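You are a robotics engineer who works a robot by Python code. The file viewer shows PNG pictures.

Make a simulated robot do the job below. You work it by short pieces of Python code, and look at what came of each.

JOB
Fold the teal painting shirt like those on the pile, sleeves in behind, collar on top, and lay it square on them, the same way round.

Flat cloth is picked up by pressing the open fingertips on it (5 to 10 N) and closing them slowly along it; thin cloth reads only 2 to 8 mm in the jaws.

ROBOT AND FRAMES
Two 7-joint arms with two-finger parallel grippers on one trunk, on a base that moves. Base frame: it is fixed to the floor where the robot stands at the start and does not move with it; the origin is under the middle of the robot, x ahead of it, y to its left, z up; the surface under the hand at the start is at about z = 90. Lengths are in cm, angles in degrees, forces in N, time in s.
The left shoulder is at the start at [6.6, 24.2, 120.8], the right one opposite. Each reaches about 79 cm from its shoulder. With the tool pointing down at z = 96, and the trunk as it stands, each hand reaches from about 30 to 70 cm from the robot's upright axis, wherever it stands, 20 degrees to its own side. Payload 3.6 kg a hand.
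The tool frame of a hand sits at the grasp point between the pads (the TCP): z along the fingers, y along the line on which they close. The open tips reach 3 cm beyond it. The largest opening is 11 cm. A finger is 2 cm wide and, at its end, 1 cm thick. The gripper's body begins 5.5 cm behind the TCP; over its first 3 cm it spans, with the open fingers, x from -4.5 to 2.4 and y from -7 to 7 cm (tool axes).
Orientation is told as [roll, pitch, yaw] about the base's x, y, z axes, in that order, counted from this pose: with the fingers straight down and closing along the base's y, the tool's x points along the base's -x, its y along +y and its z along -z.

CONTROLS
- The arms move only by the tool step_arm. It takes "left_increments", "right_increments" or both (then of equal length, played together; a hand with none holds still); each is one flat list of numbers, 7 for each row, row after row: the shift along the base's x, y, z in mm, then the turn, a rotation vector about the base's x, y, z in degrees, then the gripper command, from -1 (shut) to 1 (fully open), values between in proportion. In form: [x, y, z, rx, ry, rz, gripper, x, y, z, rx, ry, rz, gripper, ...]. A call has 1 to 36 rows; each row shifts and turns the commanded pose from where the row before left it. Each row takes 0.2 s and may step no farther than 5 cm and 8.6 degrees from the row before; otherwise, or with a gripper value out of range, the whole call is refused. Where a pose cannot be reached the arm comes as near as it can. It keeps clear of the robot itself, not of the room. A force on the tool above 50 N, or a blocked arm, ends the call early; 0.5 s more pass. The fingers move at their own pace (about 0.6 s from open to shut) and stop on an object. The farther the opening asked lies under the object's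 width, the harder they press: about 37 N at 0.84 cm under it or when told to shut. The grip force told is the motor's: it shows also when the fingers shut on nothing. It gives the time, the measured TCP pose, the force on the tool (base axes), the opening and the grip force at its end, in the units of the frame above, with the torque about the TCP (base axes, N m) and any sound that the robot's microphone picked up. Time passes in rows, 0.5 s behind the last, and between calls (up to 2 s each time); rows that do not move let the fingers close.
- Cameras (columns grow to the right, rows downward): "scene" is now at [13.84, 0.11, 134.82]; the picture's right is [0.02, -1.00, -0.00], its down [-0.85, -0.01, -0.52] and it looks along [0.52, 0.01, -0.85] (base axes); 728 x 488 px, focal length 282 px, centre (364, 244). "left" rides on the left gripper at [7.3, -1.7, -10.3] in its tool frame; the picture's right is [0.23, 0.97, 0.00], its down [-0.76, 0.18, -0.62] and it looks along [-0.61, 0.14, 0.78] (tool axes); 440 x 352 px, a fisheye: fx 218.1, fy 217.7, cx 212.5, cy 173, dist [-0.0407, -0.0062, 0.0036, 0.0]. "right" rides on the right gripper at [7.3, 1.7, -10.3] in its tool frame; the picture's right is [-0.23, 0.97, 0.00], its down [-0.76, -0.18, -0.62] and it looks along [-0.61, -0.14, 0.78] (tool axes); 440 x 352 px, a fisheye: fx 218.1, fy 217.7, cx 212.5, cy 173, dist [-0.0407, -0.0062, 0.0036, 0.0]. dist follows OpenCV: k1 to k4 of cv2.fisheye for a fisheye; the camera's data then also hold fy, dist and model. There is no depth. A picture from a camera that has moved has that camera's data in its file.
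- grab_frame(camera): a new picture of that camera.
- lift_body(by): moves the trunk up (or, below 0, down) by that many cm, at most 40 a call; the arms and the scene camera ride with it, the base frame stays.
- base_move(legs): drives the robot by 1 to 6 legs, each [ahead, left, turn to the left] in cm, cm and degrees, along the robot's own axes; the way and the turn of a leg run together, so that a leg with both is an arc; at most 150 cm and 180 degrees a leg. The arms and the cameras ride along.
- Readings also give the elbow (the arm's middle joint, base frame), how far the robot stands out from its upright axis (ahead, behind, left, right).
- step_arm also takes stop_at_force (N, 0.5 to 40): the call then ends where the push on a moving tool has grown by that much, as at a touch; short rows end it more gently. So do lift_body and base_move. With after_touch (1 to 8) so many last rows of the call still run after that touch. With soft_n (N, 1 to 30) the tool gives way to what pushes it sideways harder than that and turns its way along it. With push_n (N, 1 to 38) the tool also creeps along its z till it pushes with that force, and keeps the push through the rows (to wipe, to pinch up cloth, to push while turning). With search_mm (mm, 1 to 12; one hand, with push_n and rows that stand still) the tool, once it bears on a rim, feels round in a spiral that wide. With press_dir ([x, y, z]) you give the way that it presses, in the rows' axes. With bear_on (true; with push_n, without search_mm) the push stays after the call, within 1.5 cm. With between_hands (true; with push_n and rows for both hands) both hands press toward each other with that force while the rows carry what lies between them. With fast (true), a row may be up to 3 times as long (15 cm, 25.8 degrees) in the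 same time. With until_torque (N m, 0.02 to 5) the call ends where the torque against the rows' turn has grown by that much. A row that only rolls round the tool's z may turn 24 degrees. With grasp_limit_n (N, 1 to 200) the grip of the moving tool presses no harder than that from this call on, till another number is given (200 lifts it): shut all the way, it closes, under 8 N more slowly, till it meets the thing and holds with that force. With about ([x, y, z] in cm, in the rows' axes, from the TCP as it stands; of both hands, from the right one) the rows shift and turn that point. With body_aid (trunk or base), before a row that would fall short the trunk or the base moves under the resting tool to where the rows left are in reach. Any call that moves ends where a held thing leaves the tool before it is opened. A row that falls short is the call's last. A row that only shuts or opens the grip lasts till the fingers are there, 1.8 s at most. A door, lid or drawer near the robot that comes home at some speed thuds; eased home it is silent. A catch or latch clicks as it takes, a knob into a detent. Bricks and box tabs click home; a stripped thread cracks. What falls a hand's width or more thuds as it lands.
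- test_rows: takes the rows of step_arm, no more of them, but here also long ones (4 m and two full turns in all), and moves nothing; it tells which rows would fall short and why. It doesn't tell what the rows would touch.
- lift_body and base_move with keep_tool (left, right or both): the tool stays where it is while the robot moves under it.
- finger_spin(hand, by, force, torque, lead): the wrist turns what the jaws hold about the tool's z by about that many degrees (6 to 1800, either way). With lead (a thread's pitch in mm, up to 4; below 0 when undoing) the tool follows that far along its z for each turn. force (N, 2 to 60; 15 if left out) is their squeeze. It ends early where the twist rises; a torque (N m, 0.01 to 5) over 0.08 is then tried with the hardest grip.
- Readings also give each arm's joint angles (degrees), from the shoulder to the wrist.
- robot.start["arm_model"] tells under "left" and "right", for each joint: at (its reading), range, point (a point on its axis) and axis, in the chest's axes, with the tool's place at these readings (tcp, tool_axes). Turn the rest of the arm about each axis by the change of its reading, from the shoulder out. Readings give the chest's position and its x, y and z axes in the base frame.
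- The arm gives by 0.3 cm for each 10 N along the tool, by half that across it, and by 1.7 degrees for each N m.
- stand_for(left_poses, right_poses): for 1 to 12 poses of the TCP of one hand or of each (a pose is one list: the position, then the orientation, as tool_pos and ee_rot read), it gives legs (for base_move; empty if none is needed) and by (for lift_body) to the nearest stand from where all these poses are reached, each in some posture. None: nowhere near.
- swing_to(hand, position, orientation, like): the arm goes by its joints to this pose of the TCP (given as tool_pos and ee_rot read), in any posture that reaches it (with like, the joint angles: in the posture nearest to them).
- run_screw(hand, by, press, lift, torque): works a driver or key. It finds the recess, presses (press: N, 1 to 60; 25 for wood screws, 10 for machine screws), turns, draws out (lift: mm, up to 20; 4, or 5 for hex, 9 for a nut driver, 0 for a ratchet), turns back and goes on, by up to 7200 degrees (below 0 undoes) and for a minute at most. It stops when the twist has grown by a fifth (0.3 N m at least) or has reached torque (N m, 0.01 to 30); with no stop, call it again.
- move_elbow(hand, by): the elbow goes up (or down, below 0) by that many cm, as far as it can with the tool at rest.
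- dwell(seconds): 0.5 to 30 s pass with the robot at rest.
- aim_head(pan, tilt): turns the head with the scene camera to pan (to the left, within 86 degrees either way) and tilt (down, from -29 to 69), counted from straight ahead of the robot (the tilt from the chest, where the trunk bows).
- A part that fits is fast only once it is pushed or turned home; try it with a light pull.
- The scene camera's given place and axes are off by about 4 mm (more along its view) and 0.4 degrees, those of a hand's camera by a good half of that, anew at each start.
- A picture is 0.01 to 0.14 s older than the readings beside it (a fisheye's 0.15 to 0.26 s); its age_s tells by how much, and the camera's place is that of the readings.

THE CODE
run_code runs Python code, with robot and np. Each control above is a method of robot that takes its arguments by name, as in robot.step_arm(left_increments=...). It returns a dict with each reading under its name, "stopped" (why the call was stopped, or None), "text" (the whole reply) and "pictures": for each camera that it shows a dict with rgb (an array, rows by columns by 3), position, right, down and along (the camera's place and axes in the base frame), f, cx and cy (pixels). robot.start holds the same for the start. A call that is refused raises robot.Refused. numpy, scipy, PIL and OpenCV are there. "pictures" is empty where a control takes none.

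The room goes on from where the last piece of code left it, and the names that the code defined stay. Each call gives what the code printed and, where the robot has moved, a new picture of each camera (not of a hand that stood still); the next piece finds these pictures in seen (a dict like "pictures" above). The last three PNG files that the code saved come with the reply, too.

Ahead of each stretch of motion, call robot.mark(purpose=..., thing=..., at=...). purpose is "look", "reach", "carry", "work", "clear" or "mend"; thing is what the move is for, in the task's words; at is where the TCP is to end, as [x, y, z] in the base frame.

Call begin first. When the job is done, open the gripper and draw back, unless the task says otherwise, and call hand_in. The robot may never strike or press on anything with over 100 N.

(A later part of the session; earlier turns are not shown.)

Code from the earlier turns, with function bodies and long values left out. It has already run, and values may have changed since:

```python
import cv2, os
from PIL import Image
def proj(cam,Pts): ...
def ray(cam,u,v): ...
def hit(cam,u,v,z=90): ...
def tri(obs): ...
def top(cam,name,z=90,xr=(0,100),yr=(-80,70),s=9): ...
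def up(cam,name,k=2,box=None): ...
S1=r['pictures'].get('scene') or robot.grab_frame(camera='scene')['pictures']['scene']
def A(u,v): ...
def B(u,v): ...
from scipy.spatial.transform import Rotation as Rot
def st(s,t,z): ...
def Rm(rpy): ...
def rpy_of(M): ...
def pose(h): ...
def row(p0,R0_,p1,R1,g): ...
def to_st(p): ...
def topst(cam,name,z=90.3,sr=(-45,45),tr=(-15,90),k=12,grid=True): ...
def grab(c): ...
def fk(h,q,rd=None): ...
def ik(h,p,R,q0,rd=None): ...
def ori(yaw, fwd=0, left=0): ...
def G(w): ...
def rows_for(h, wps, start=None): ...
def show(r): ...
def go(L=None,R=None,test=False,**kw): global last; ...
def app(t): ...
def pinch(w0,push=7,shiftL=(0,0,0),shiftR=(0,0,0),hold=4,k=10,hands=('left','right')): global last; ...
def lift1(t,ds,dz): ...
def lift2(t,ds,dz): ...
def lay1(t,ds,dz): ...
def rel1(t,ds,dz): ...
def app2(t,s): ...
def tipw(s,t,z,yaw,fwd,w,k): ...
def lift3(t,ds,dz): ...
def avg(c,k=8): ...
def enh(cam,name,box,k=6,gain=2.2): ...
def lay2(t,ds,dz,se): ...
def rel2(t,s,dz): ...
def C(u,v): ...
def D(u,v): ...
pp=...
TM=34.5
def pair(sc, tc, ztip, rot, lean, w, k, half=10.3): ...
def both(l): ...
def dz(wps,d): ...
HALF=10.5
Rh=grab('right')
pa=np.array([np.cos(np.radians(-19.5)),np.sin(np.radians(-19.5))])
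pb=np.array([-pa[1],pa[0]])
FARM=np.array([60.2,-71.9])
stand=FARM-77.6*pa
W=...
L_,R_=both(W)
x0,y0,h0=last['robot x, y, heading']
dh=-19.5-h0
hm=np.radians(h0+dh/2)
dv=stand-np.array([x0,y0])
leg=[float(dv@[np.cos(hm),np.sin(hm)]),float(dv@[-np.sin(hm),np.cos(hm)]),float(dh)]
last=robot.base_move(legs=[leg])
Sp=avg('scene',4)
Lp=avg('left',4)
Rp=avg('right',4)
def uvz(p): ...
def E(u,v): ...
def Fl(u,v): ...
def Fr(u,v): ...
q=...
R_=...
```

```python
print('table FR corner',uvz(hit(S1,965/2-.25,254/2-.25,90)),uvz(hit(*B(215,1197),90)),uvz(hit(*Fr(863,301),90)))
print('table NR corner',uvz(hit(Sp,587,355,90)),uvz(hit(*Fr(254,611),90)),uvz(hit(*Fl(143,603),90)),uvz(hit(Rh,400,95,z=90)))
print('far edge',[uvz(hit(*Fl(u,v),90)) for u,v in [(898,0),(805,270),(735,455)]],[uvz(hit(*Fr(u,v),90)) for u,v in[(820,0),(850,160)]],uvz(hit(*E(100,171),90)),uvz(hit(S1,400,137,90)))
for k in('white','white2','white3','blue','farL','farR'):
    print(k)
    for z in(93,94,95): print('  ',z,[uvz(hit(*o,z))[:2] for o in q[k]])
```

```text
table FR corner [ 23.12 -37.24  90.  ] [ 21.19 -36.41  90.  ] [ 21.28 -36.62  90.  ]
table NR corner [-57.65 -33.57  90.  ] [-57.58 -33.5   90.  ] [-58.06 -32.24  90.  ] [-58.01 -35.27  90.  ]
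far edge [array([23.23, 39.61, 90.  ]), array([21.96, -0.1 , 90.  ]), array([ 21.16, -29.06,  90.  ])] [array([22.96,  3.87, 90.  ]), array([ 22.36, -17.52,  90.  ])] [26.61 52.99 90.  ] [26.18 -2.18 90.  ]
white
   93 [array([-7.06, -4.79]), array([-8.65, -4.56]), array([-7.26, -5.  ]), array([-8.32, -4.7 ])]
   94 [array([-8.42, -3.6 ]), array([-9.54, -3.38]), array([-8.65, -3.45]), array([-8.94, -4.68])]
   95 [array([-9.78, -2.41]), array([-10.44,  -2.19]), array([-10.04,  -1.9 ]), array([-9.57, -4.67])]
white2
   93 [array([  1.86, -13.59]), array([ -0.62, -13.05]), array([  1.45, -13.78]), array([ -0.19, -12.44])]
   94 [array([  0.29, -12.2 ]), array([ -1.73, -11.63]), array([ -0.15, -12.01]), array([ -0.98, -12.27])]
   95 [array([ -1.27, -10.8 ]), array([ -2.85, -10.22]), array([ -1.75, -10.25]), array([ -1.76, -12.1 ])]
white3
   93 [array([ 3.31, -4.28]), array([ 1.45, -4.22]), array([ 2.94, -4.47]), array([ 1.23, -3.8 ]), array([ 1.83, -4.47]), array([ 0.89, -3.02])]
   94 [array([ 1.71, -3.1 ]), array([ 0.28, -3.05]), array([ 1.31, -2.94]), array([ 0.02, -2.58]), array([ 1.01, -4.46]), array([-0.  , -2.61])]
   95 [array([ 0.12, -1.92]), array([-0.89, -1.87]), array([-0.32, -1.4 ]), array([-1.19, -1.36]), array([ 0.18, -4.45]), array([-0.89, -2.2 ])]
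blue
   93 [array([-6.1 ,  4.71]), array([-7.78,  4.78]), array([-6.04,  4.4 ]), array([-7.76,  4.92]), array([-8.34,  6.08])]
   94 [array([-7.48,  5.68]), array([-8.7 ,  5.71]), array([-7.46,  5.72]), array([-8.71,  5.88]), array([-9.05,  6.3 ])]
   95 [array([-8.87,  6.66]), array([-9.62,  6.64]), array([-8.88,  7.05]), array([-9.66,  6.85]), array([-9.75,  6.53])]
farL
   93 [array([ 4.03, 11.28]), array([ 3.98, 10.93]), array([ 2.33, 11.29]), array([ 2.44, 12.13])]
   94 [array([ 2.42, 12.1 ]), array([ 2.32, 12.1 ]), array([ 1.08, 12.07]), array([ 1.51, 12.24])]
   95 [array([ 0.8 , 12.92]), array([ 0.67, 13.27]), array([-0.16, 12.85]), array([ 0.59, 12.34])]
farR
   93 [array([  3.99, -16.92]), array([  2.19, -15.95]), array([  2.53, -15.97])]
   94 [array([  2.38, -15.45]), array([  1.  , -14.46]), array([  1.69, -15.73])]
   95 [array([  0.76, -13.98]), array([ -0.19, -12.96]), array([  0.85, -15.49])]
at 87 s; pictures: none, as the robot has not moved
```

```python
def ppair(u,z,lean,w,k,v=-1.7,half=10.5,rot=-1.0):
    hd=-19.5+rot;f=np.array([np.cos(np.radians(hd)),np.sin(np.radians(hd)),0]);l=np.array([-f[1],f[0],0])
    R_=Rot.from_rotvec(-l*np.radians(lean)).as_matrix()@Rm([0,0,hd-90])
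    c=np.r_[FARM+u*pa+v*pb,z]
    return (c+half*l-3*R_[:,2]+[0,0,0.3],R_,w,k),(c-half*l-3*R_[:,2],R_,w,k)
W1=[ppair(-36.5,127.6,33,0,4,v=-1.6),ppair(-36,126,33,0,2,v=-1.6),ppair(-20,112,33,0,14)]
for lean in(34,38,42):
    W2=[ppair(-4,98.5,lean,0,14),ppair(-0.6,96.6,lean,0,4),ppair(0.6,97.5,lean,3,3),ppair(3.2,98,lean+3,3,3)]
    print(lean);go(*both([(a_[:3]+(1,),b_[:3]+(1,)) for a_,b_ in W1+W2]),test=True)
```

```text
34
left hand would fall short: row 6, 7 (row 6: the arm is stretched; short by 1.6 cm and 0.0 degrees; the last pose is in reach with the trunk moved by -10.0 cm; with body_aid the robot looks for a place from which the rows are in reach)
right hand would fall short: row 6, 7 (row 6: the arm is stretched; short by 1.0 cm and 0.0 degrees; the last pose is in reach with the trunk moved by -10.0 cm; with body_aid the robot looks for a place from which the rows are in reach)
38
left hand would fall short: row 7 (row 7: the arm is stretched; short by 2.6 cm and 3.0 degrees; the last pose is in reach with the trunk moved by -5.0 cm; with body_aid the robot looks for a place from which the rows are in reach)
right hand would fall short: row 7 (row 7: the arm is stretched; short by 1.9 cm and 2.0 degrees; the last pose is in reach with the trunk moved by -5.0 cm; with body_aid the robot looks for a place from which the rows are in reach)
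42
left hand would fall short: row 7 (row 7: the arm is stretched; short by 1.2 cm and 1.0 degrees; the last pose is in reach with the trunk moved by -5.0 cm; with body_aid the robot looks for a place from which the rows are in reach)
right hand would fall short: row 7 (row 7: the arm is stretched; short by 0.4 cm and 0.0 degrees; the last pose is in reach with the trunk moved by -15.0 cm; with body_aid the robot looks for a place from which the rows are in reach)
at 88 s; pictures: scene
```

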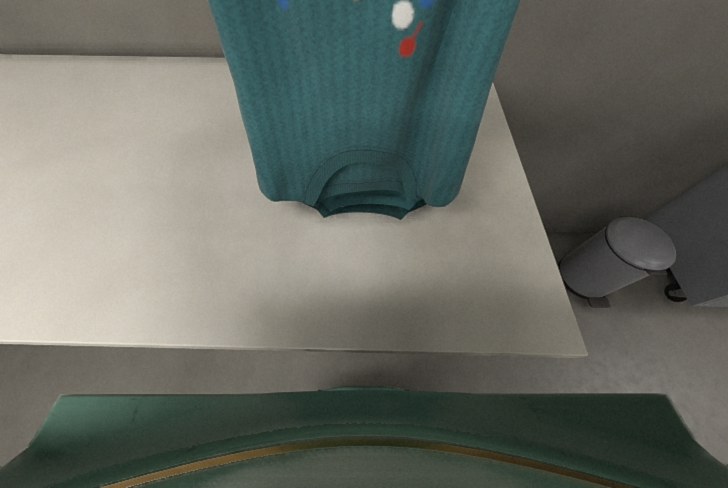

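```python
robot.mark(purpose='carry',thing='teal painting shirt',at=[*(FARM-2.4*pa-1.7*pb),99])
last=robot.lift_body(by=-5);show(last);print(last['chest axes'],uvz(last['chest position']))
for h in('left','right'):
    p_,R_=pose(h);print(h,uvz(p_+3*R_[:,2]))
W1=[ppair(-36.5,126.6,33,0,3,v=-1.6),ppair(-35.5,125.3,33,0,2,v=-1.6),ppair(-20,112,33,0,14)]
for lean in(30,34,38):
    W2=[ppair(-4,98.5,lean,0,14),ppair(-0.6,96.6,lean,0,4),ppair(0.6,97.5,lean,3,3),ppair(3.2,98,lean+3,3,3)]
    print(lean);go(*both([(a_[:3]+(1,),b_[:3]+(1,)) for a_,b_ in W1+W2]),test=True)
up(grab('scene'),'a.png',3,(150,0,580,330))
```

```text
stopped None t 89.0
left st [-21.51 -18.82] z 129.41 rot [33.4, 0.1, -109.7] F [-0.5, 0.0, -0.3] w 0.68 gf 11.7 q [154.4, 30.7, -93.4, 107.8, 146.0, -112.0, 23.6] elb [22.9, -19.2, 138.7]
right st [-24.2  -39.61] z 129.04 rot [33.2, 0.1, -110.3] F [-0.4, 0.4, -0.7] w 0.68 gf 10.6 q [152.0, 31.6, -91.1, 108.6, -109.6, 114.3, -50.1] elb [-2.3, -90.49, 137.89]
chest [-7.41, -48.17, 116.09]
[[0.926, -0.3362, -0.1715], [0.3413, 0.94, 0.0], [0.1612, -0.0585, 0.9852]] [-71.65  -0.2  116.09]
left [-34.17   9.77 126.91]
right [-34.28 -11.2  126.53]
30
left hand would fall short: row 6, 7 (row 6: the arm is stretched; short by 1.1 cm and 0.0 degrees; the last pose is in reach with the trunk moved by -10.0 cm; with body_aid the robot looks for a place from which the rows are in reach)
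right hand would fall short: row 6, 7 (row 6: the arm is stretched; short by 0.4 cm and 0.0 degrees; the last pose is in reach with the trunk moved by -10.0 cm; with body_aid the robot looks for a place from which the rows are in reach)
34
left hand would fall short: row 7 (row 7: the arm is stretched; short by 1.8 cm and 2.0 degrees; the last pose is in reach with the trunk moved by -5.0 cm; with body_aid the robot looks for a place from which the rows are in reach)
right hand would fall short: row 7 (row 7: the arm is stretched; short by 1.0 cm and 1.0 degrees; the last pose is in reach with the trunk moved by -5.0 cm; with body_aid the robot looks for a place from which the rows are in reach)
38
every row is in reach
at 89 s; pictures: scene, right, left, a.png
```

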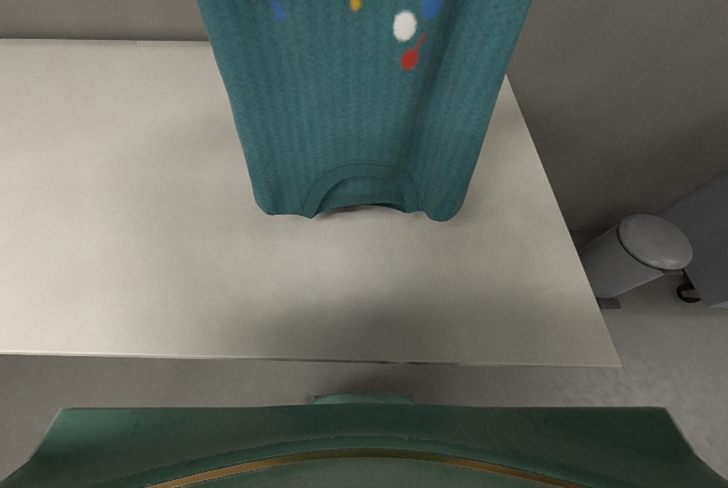

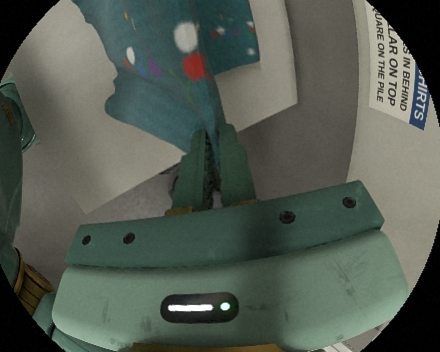

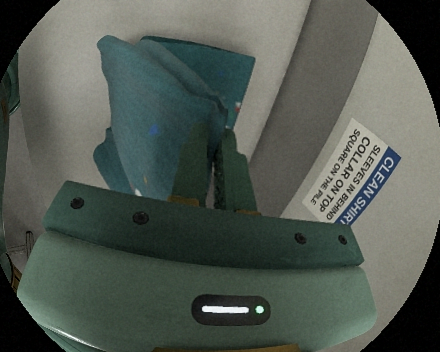

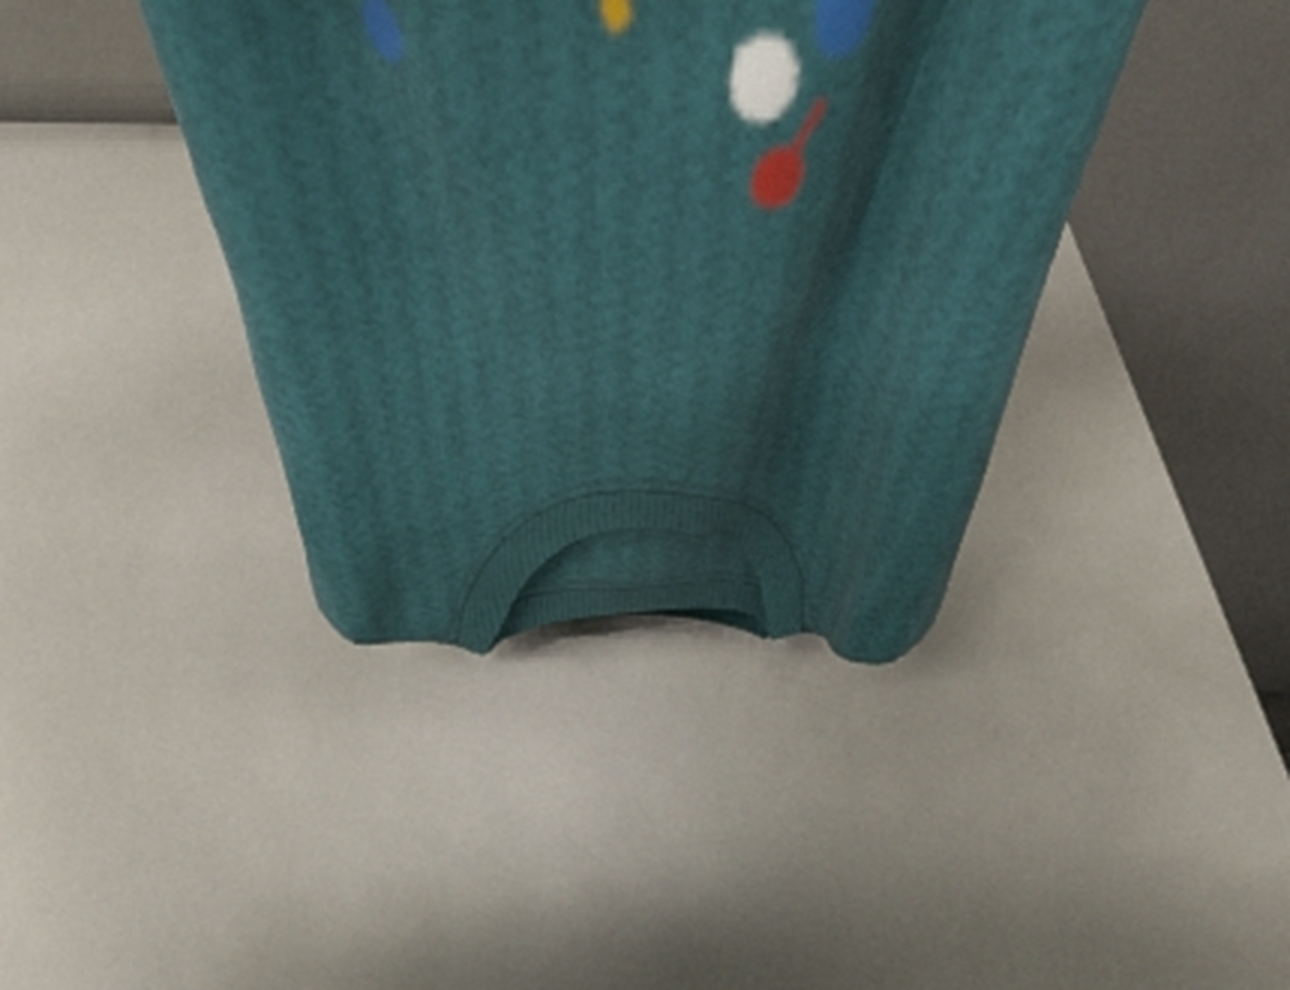

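```python
W1=[ppair(-36,126.3,33,0,3,v=-1.6),ppair(-35.3,125.2,33,0,2,v=-1.6),ppair(-19,111.3,34,0,15)]
r=go(*both(W1))
up(avg('scene',4),'a.png',3,(150,0,580,330));up(grab('left'),'b.png',2);up(grab('right'),'c.png',2)
```

```text
stopped None t 94.7
left st [ -6.26 -21.67] z 113.95 rot [33.7, 0.1, -110.3] F [-0.5, -0.1, -0.4] w 0.68 gf 12.0 q [125.1, 26.9, -96.7, 98.4, 110.1, -96.7, 11.8] elb [31.51, -24.3, 127.81]
right st [ -9.27 -42.51] z 113.64 rot [33.7, -0.1, -110.3] F [-0.4, 0.1, -0.5] w 0.68 gf 10.6 q [128.4, 30.0, -101.3, 101.0, -125.1, 92.6, -45.1] elb [5.5, -92.51, 128.8]
chest [-7.35, -48.2, 116.08]
at 95 s; pictures: scene, right, left, a.png, b.png, c.png
```

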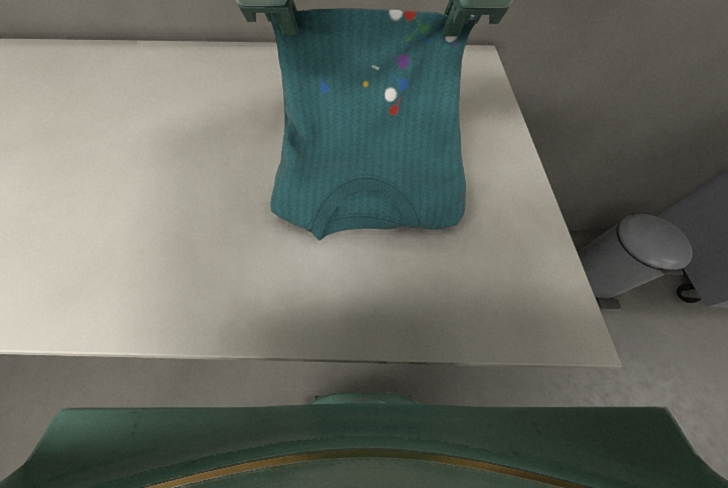

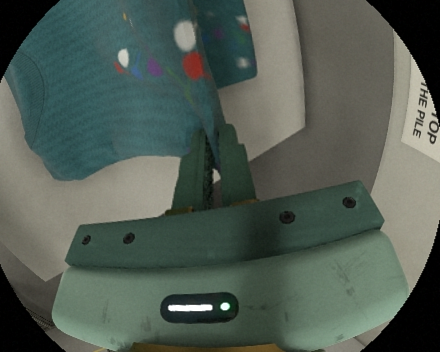

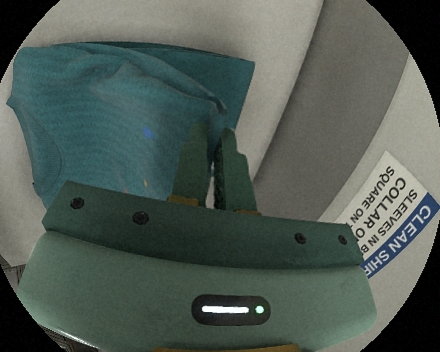

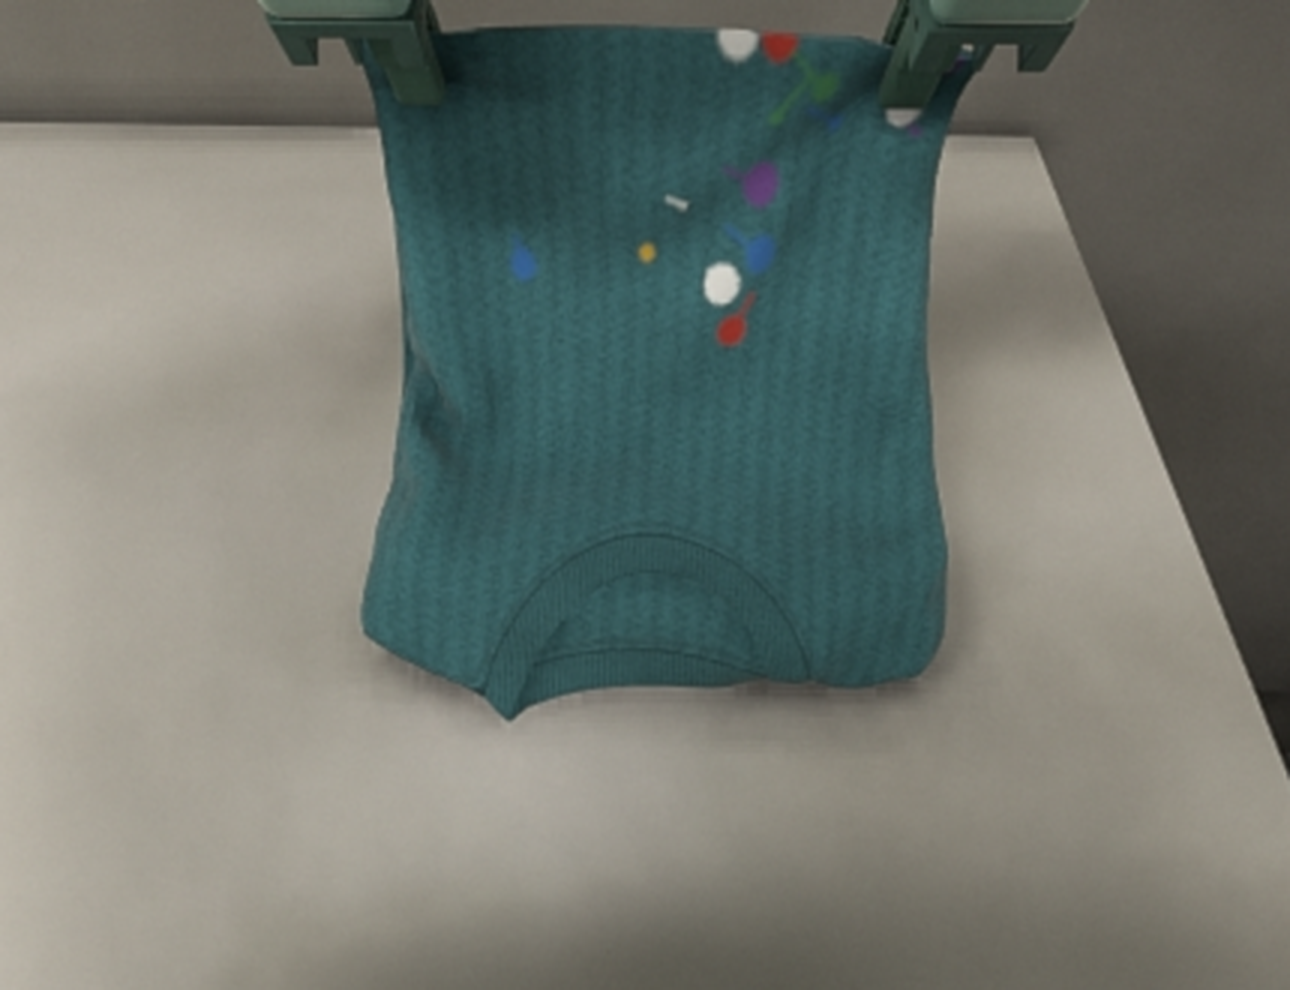

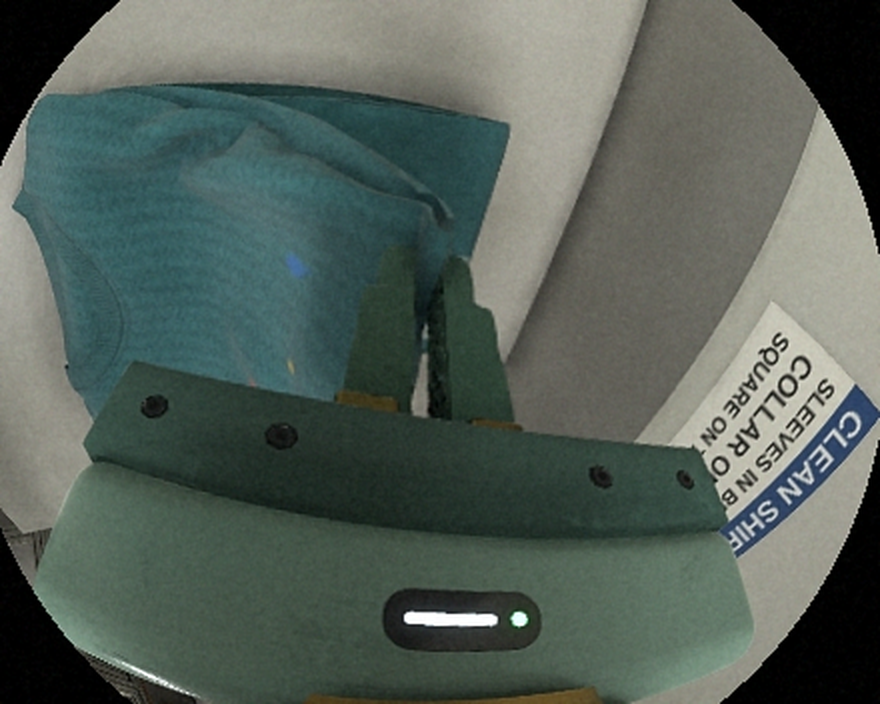

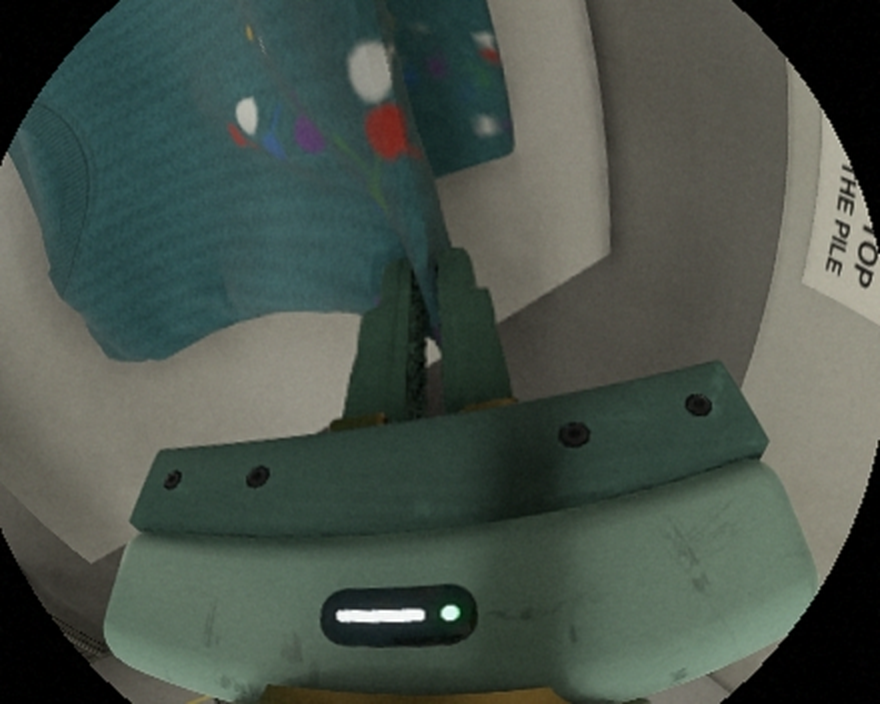

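```python
r=go(*both([ppair(-3.5,98.3,35,0,14),ppair(-2,97.2,36,0,3)]))
def toppile(cam,name,z=95,k=20,ur=(-42,10),vr=(-24,20)):
    us=np.arange(ur[1],ur[0],-1/k);vs=np.arange(vr[1],vr[0],-1/k)
    U,V=np.meshgrid(us,vs,indexing='ij')
    XY=FARM+U[...,None]*pa+V[...,None]*pb
    uv=np.nan_to_num(proj(cam,np.concatenate([XY,np.full_like(U,z)[...,None]],-1)).astype(np.float32),nan=-5)
    im=cv2.remap(cam['rgb'],uv[...,0],uv[...,1],cv2.INTER_CUBIC)
    im=np.clip(im*1.35,0,255).astype(np.uint8)
    def px(u,v):return (int((vr[1]-v)*k),int((ur[1]-u)*k))
    poly=[(1.4,12.2),(2.2,-15.8),(-28,-15.4),(-31.5,-10),(-32.6,-8.7),(-30.6,-1.4),(-32.6,5.9),(-31.5,7.2),(-28,12.2)]
    cv2.polylines(im,[np.array([px(*p_) for p_ in poly])],True,(255,0,0),1)
    for u in range(-40,11,5): cv2.putText(im,str(u),(2,px(u,0)[1]),0,0.5,(255,0,0),1);cv2.line(im,(0,px(u,0)[1]),(30,px(u,0)[1]),(255,0,0),1)
    for v in range(-20,20,5): cv2.putText(im,str(v),(px(0,v)[0],14),0,0.5,(255,0,0),1);cv2.line(im,(px(0,v)[0],0),(px(0,v)[0],30),(255,0,0),1)
    Image.fromarray(im).save(name)
S=avg('scene',4);toppile(S,'a.png',z=94.5);up(grab('left'),'b.png',3);up(grab('right'),'c.png',3)
```

```text
stopped None t 98.9
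left st [ 10.29 -23.67] z 99.92 rot [36.0, 0.0, -110.7] F [-1.2, 0.0, 0.0] w 0.68 gf 11.5 q [101.2, 9.9, -94.1, 51.6, 87.6, -72.4, -21.9] elb [32.89, -34.41, 116.32]
right st [  7.46 -44.48] z 99.63 rot [36.1, 0.2, -110.4] F [-0.9, 0.5, 0.4] w 0.68 gf 10.0 q [104.5, 12.2, -102.0, 54.2, -125.8, 68.2, -58.0] elb [14.1, -85.71, 117.68]
chest [-7.35, -48.18, 116.09]
at 99 s; pictures: scene, right, left, a.png, b.png, c.png
```

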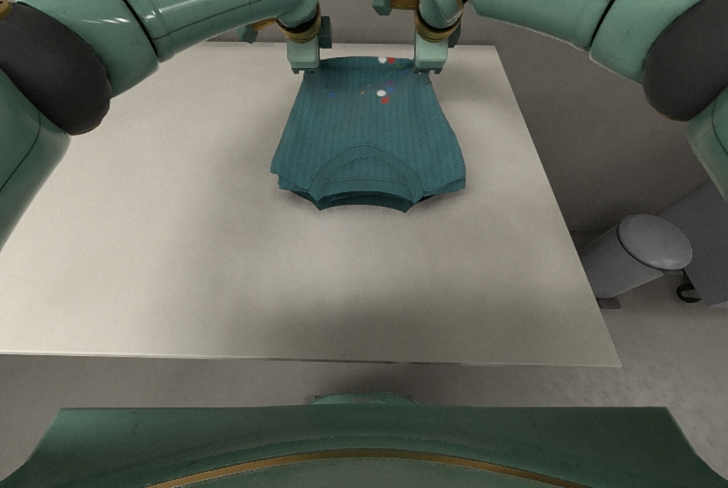

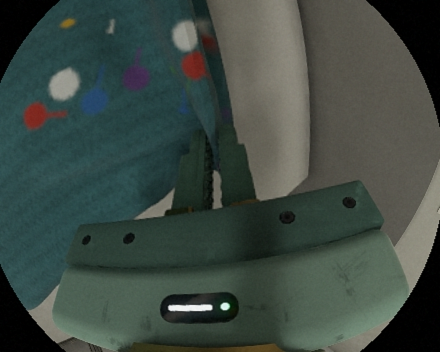

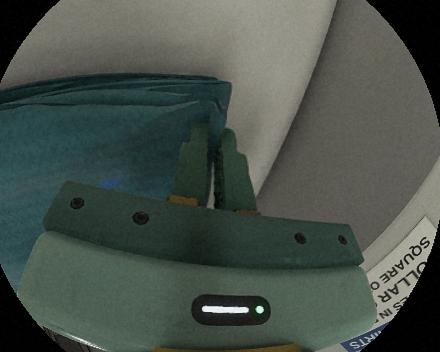

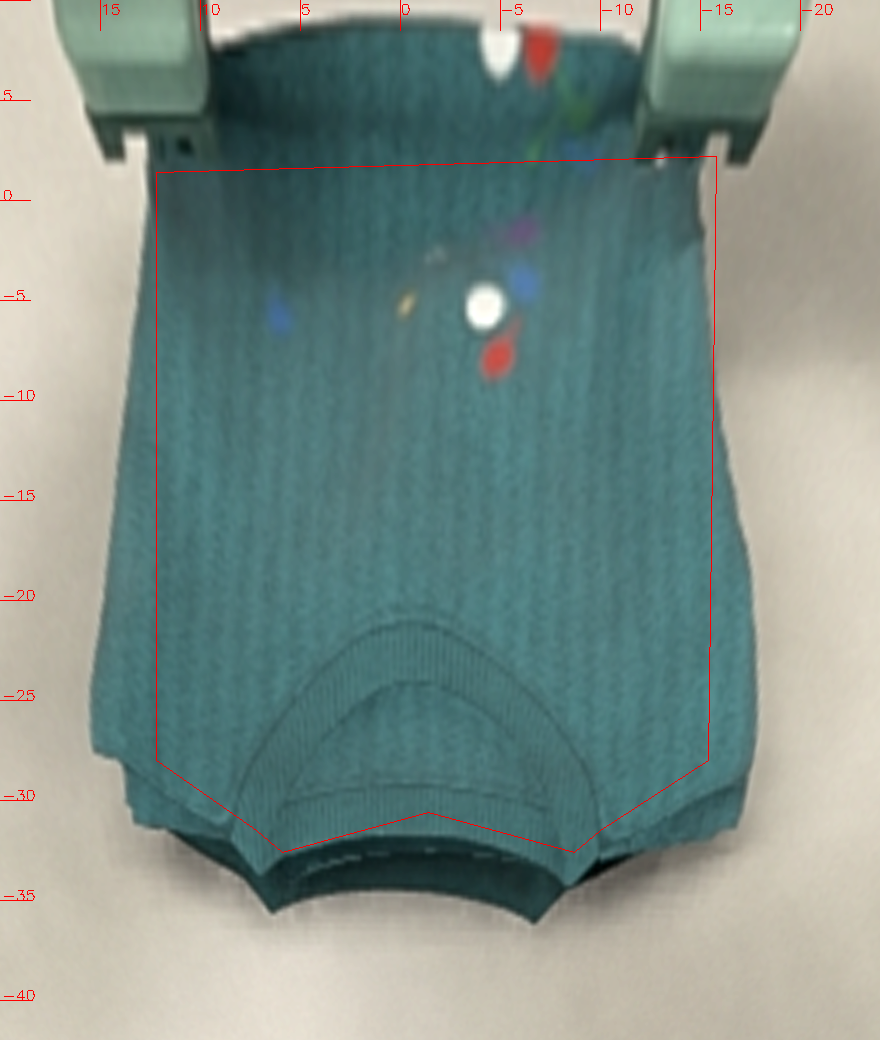

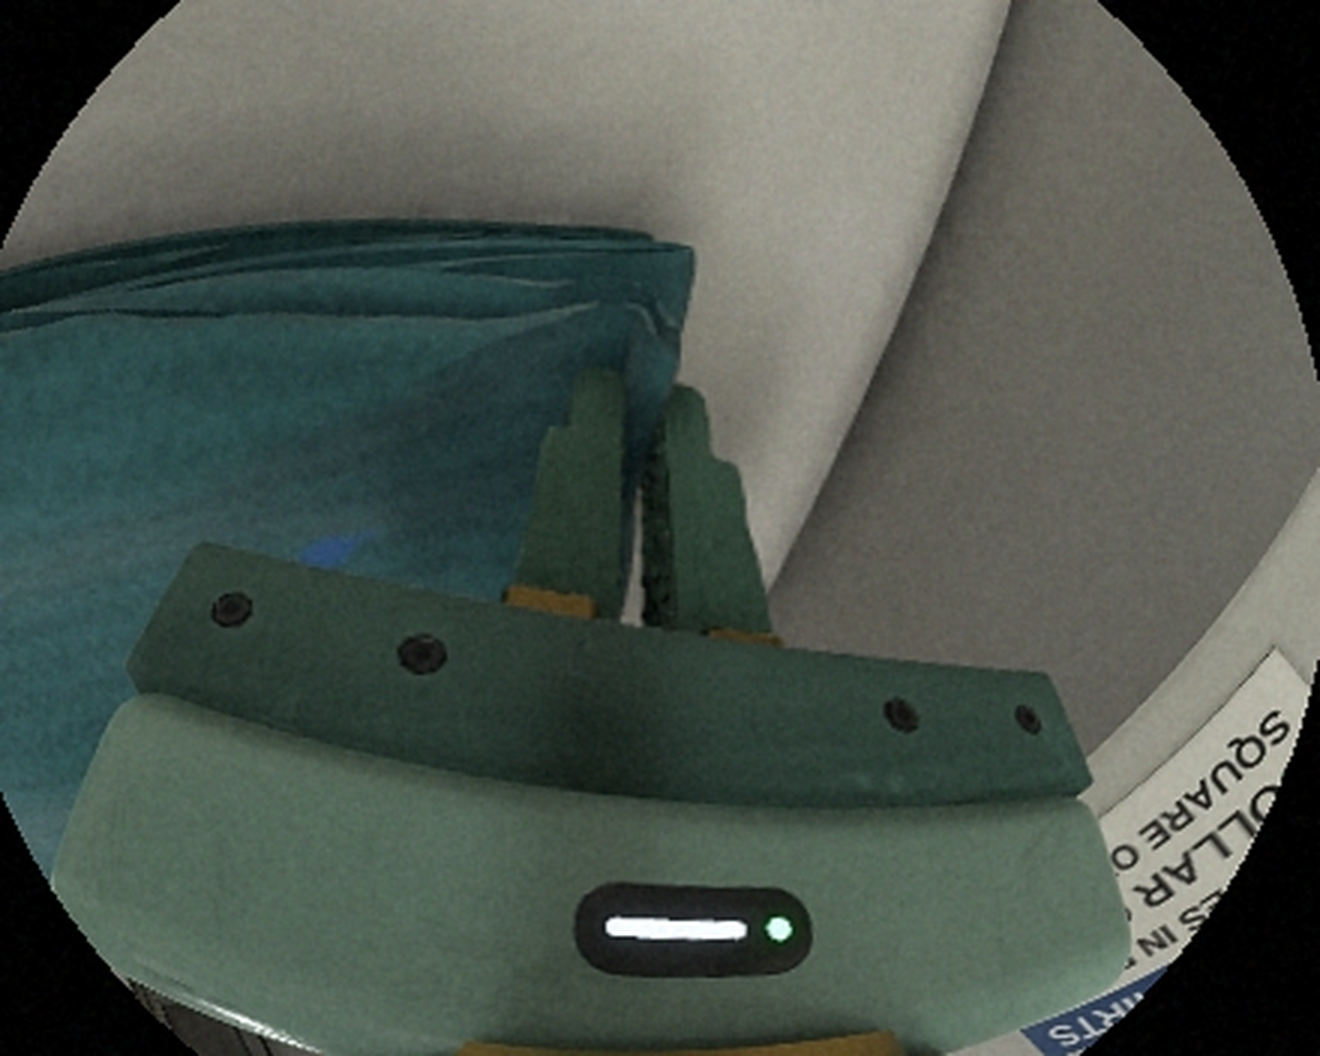

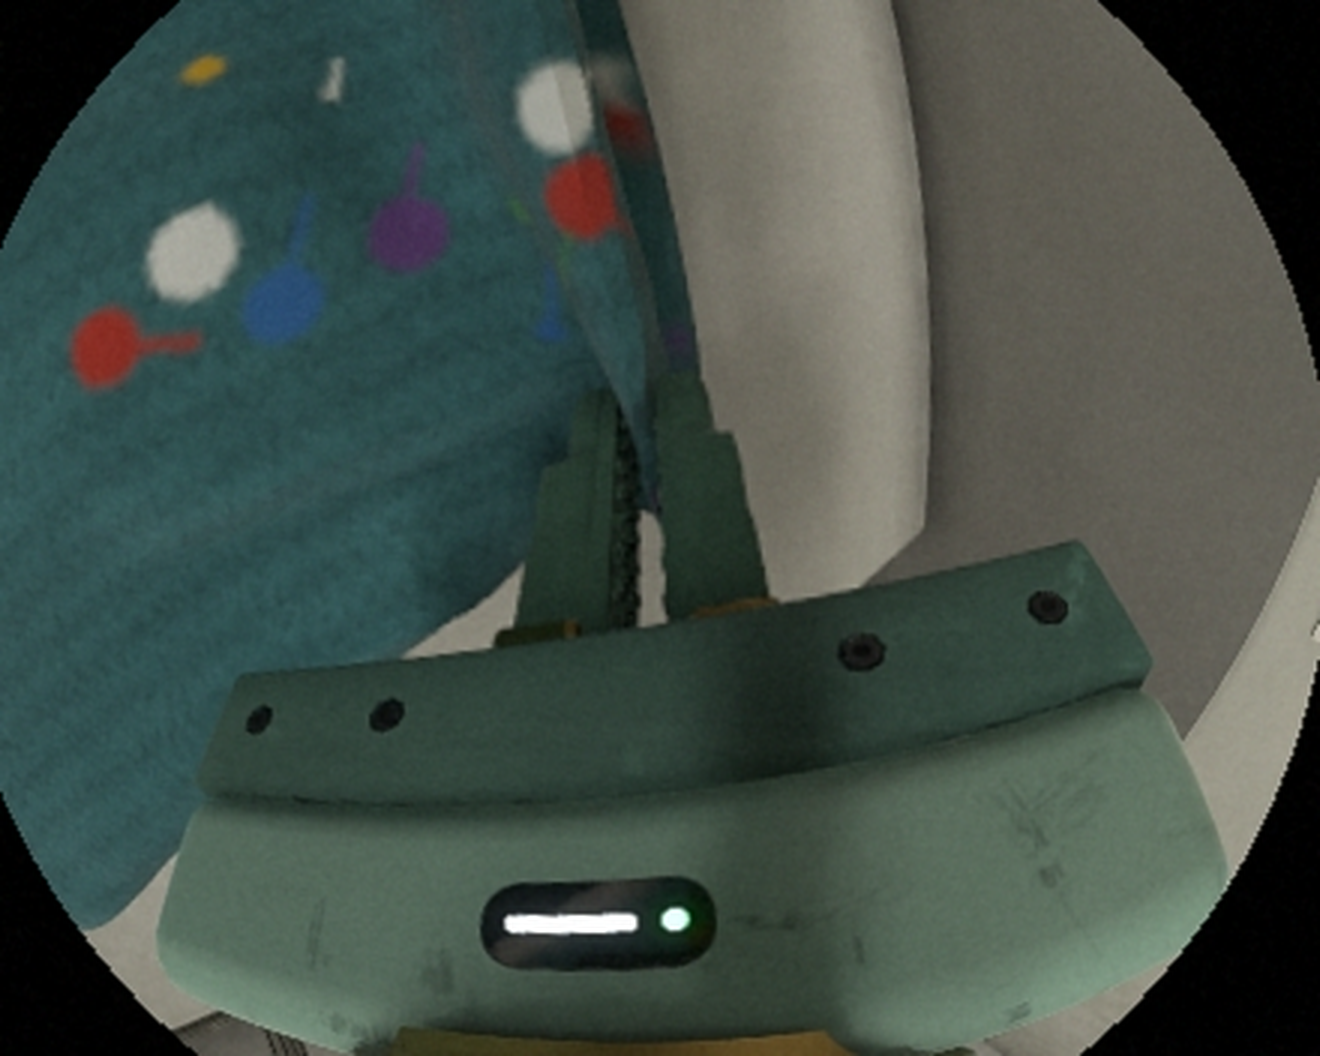

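```python
r=go(*both([ppair(-0.8,96.9,37,0,3)]))
robot.mark(purpose='clear',thing='teal painting shirt',at=[*(FARM-2*pa-1.7*pb),105])
W=[ppair(0.2,97.7,38,3.2,3),ppair(2.6,98.4,41,3.2,4),ppair(2.4,100.5,41,3.2,2),ppair(-1,105,38,3.2,3)]
go(*both(W),test=True)
r=go(*both(W))
S=avg('scene',4);toppile(S,'a.png',z=95.5);Lq=avg('left',3);Rq=avg('right',3);up(Lq,'b.png',3);up(Rq,'c.png',3)
```

```text
stopped None t 100.3
left st [ 11.48 -23.85] z 99.53 rot [37.3, 0.0, -110.2] F [-1.5, -0.2, 0.2] w 0.68 gf 11.8 q [100.3, 7.6, -93.8, 46.5, 86.1, -69.8, -24.5] elb [32.5, -35.61, 115.8]
right st [  8.55 -44.69] z 99.3 rot [36.9, -0.1, -110.9] F [-0.6, 0.5, 0.1] w 0.68 gf 10.2 q [103.4, 9.9, -101.7, 49.1, -125.4, 66.8, -59.5] elb [14.61, -84.6, 117.09]
chest [-7.35, -48.19, 116.09]
every row is in reach
stopped None t 103.2
left st [ 11.3  -23.83] z 107.8 rot [37.9, 0.0, -110.6] F [-0.6, -0.2, 0.6] w 3.19 gf 0.0 q [108.0, 7.5, -91.7, 46.0, 93.5, -77.5, -25.8] elb [32.31, -35.61, 120.0]
right st [  8.37 -44.61] z 107.33 rot [38.2, -0.1, -110.3] F [-0.2, 0.4, 0.0] w 3.19 gf 0.1 q [111.4, 10.5, -100.8, 50.1, -122.4, 72.8, -64.8] elb [14.1, -84.71, 121.29]
chest [-7.34, -48.22, 116.01]
at 103 s; pictures: scene, right, left, a.png, b.png, c.png
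```

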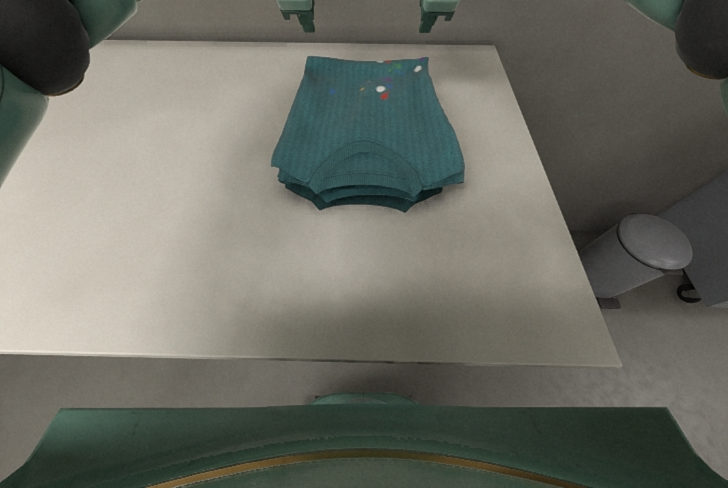

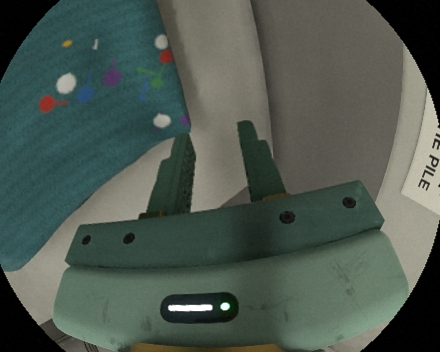

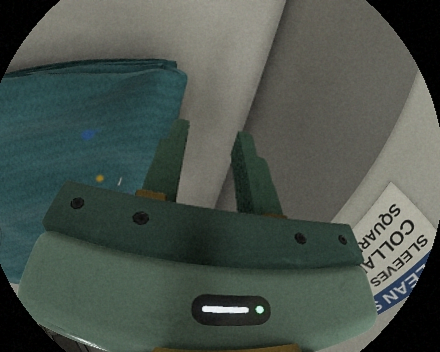

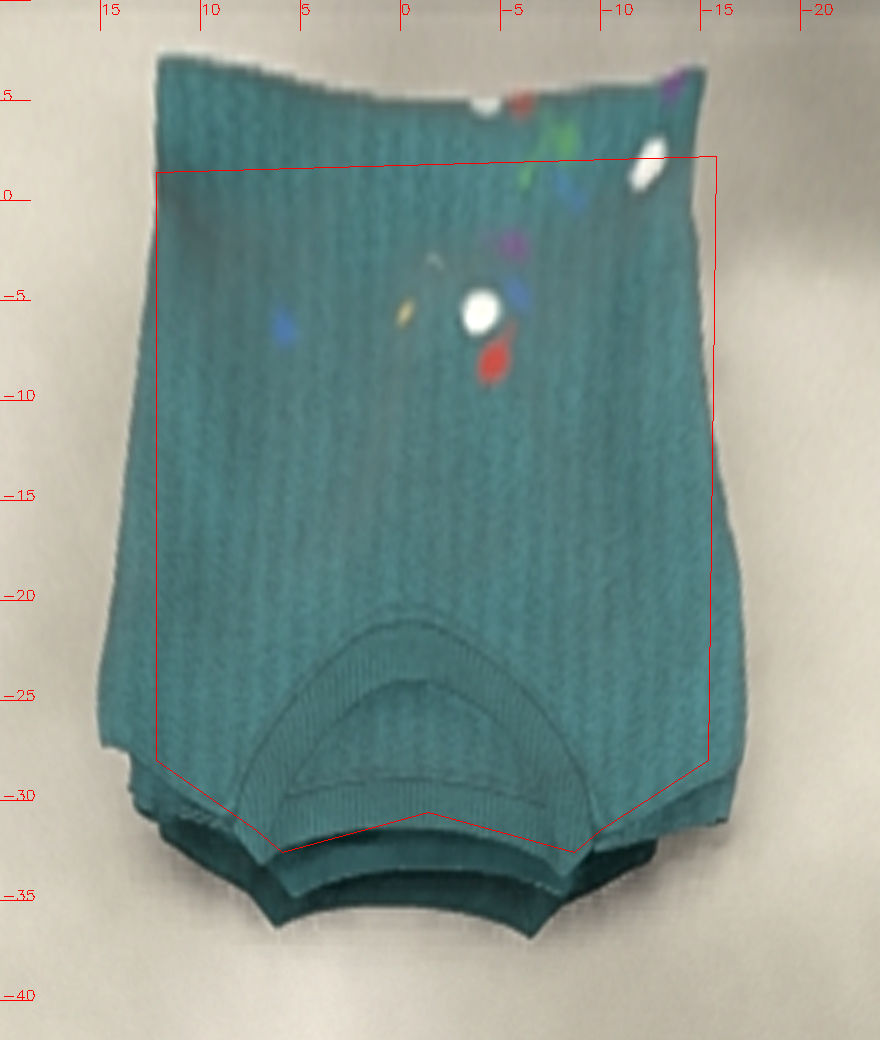

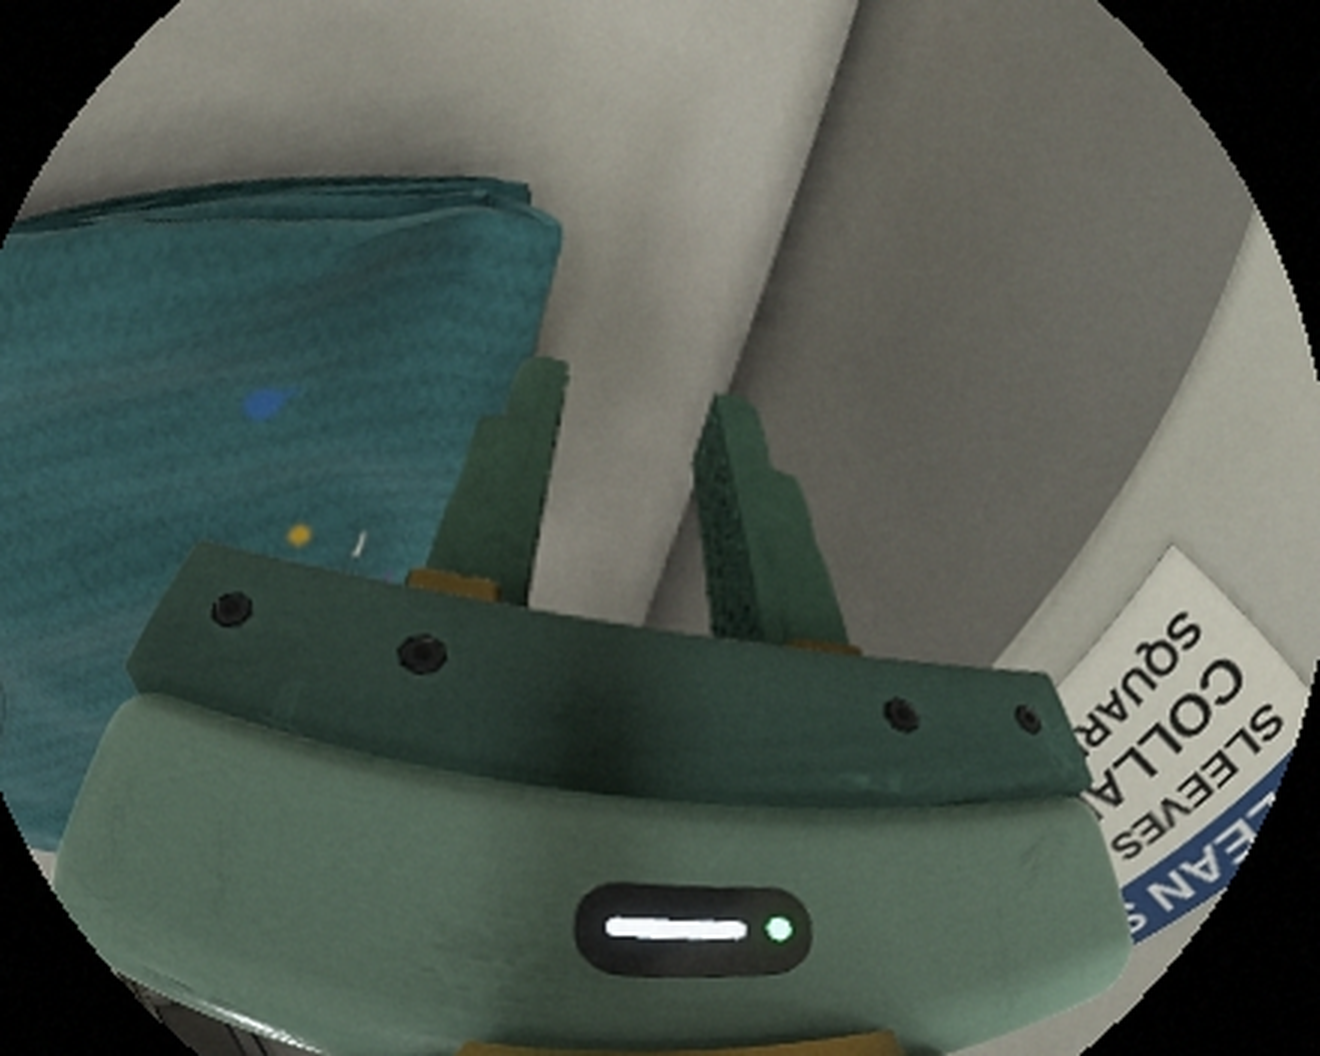

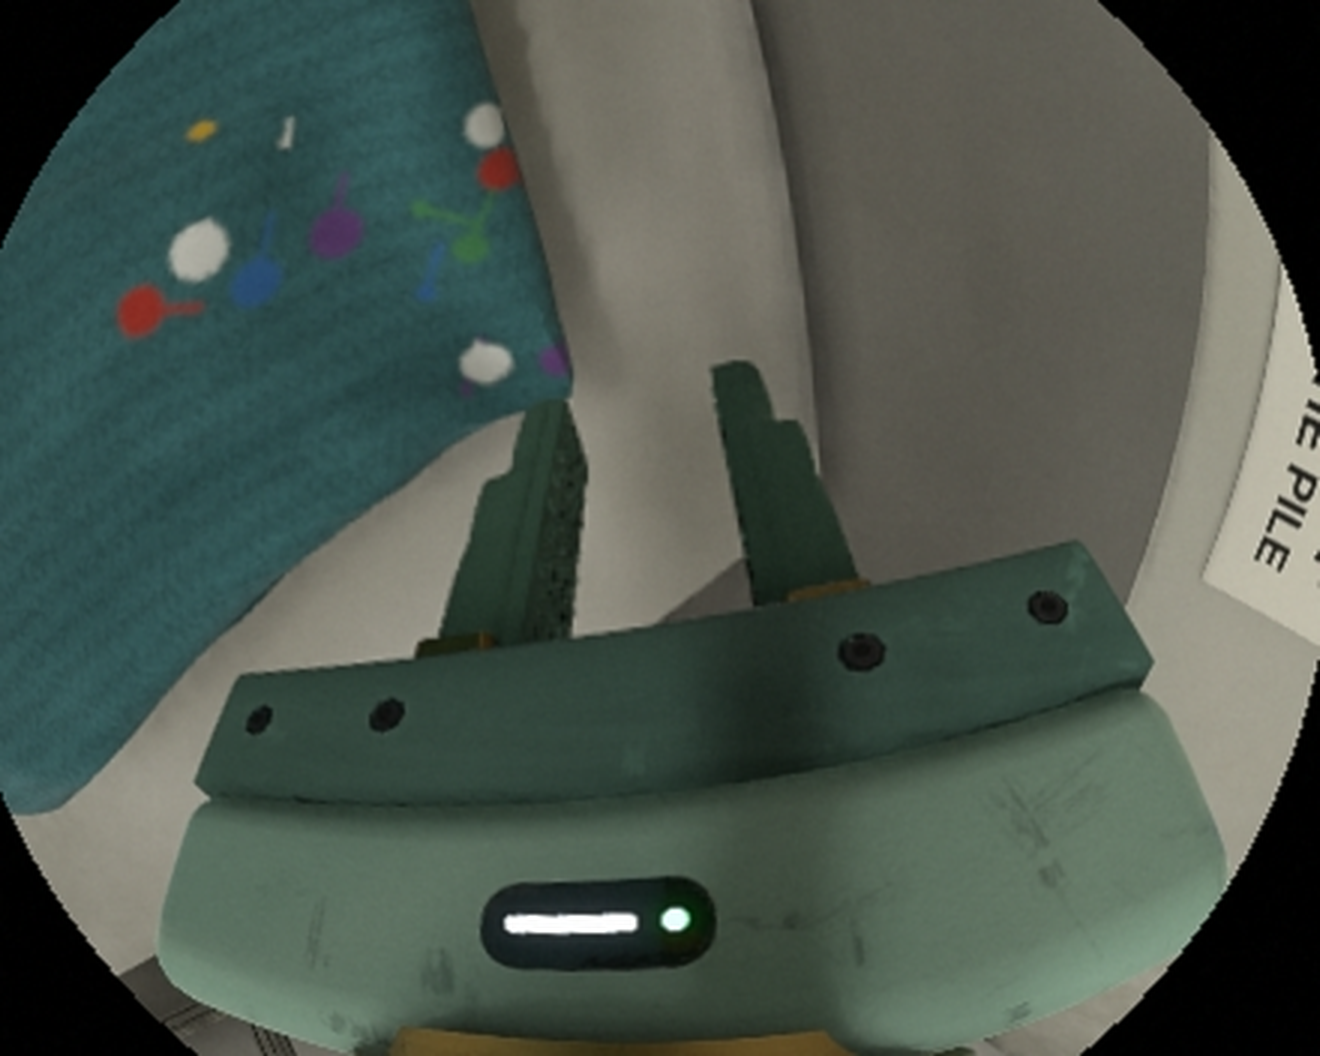

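```python
def Gl(u,v):return (Lq,u/3-0.5,v/3-0.5)
def Gr(u,v):return (Rq,u/3-0.5,v/3-0.5)
up(S,'a.png',6,(260,45,480,225))
for k,o in {'yel':[(S,362,89),Gl(299,535),Gr(201,131)],'wsm':[Gl(361,545),Gr(288,133)],'blue':[(S,332,91.5),Gl(263,404)],'white':[(S,380.5,89),Gr(199,250)],'white2':[(S,417.5,68.5),Gr(486,362)],'farL':[(S,307.5,56.5),Gl(558,222)],'farR':[(S,428,57.5),Gr(572,390)],'shR':[(S,464.5,172),Gr(40,812)]}.items():
    p_,e=tri(o);print(k,uvz(p_),np.round(e,2))
print('pile farL now',uvz(hit(*Gl(529,185),93.7)))
```

```text
yel [-7.1  -0.61 95.98] [0.44 0.39 0.5 ]
wsm [-4.54 -2.45 95.23] [0.16 0.16]
blue [-8.1   5.7  96.39] [0.09 0.09]
white [-8.24 -4.25 96.98] [0.34 0.34]
white2 [ -1.61 -11.97  97.37] [0.21 0.21]
farL [ 1.07 11.2  98.17] [0.26 0.26]
farR [  0.51 -14.07  98.39] [0.09 0.09]
shR [-28.3  -17.41  95.04] [0.19 0.19]
pile farL now [ 2.27 11.66 93.7 ]
at 103 s; pictures: a.png
```

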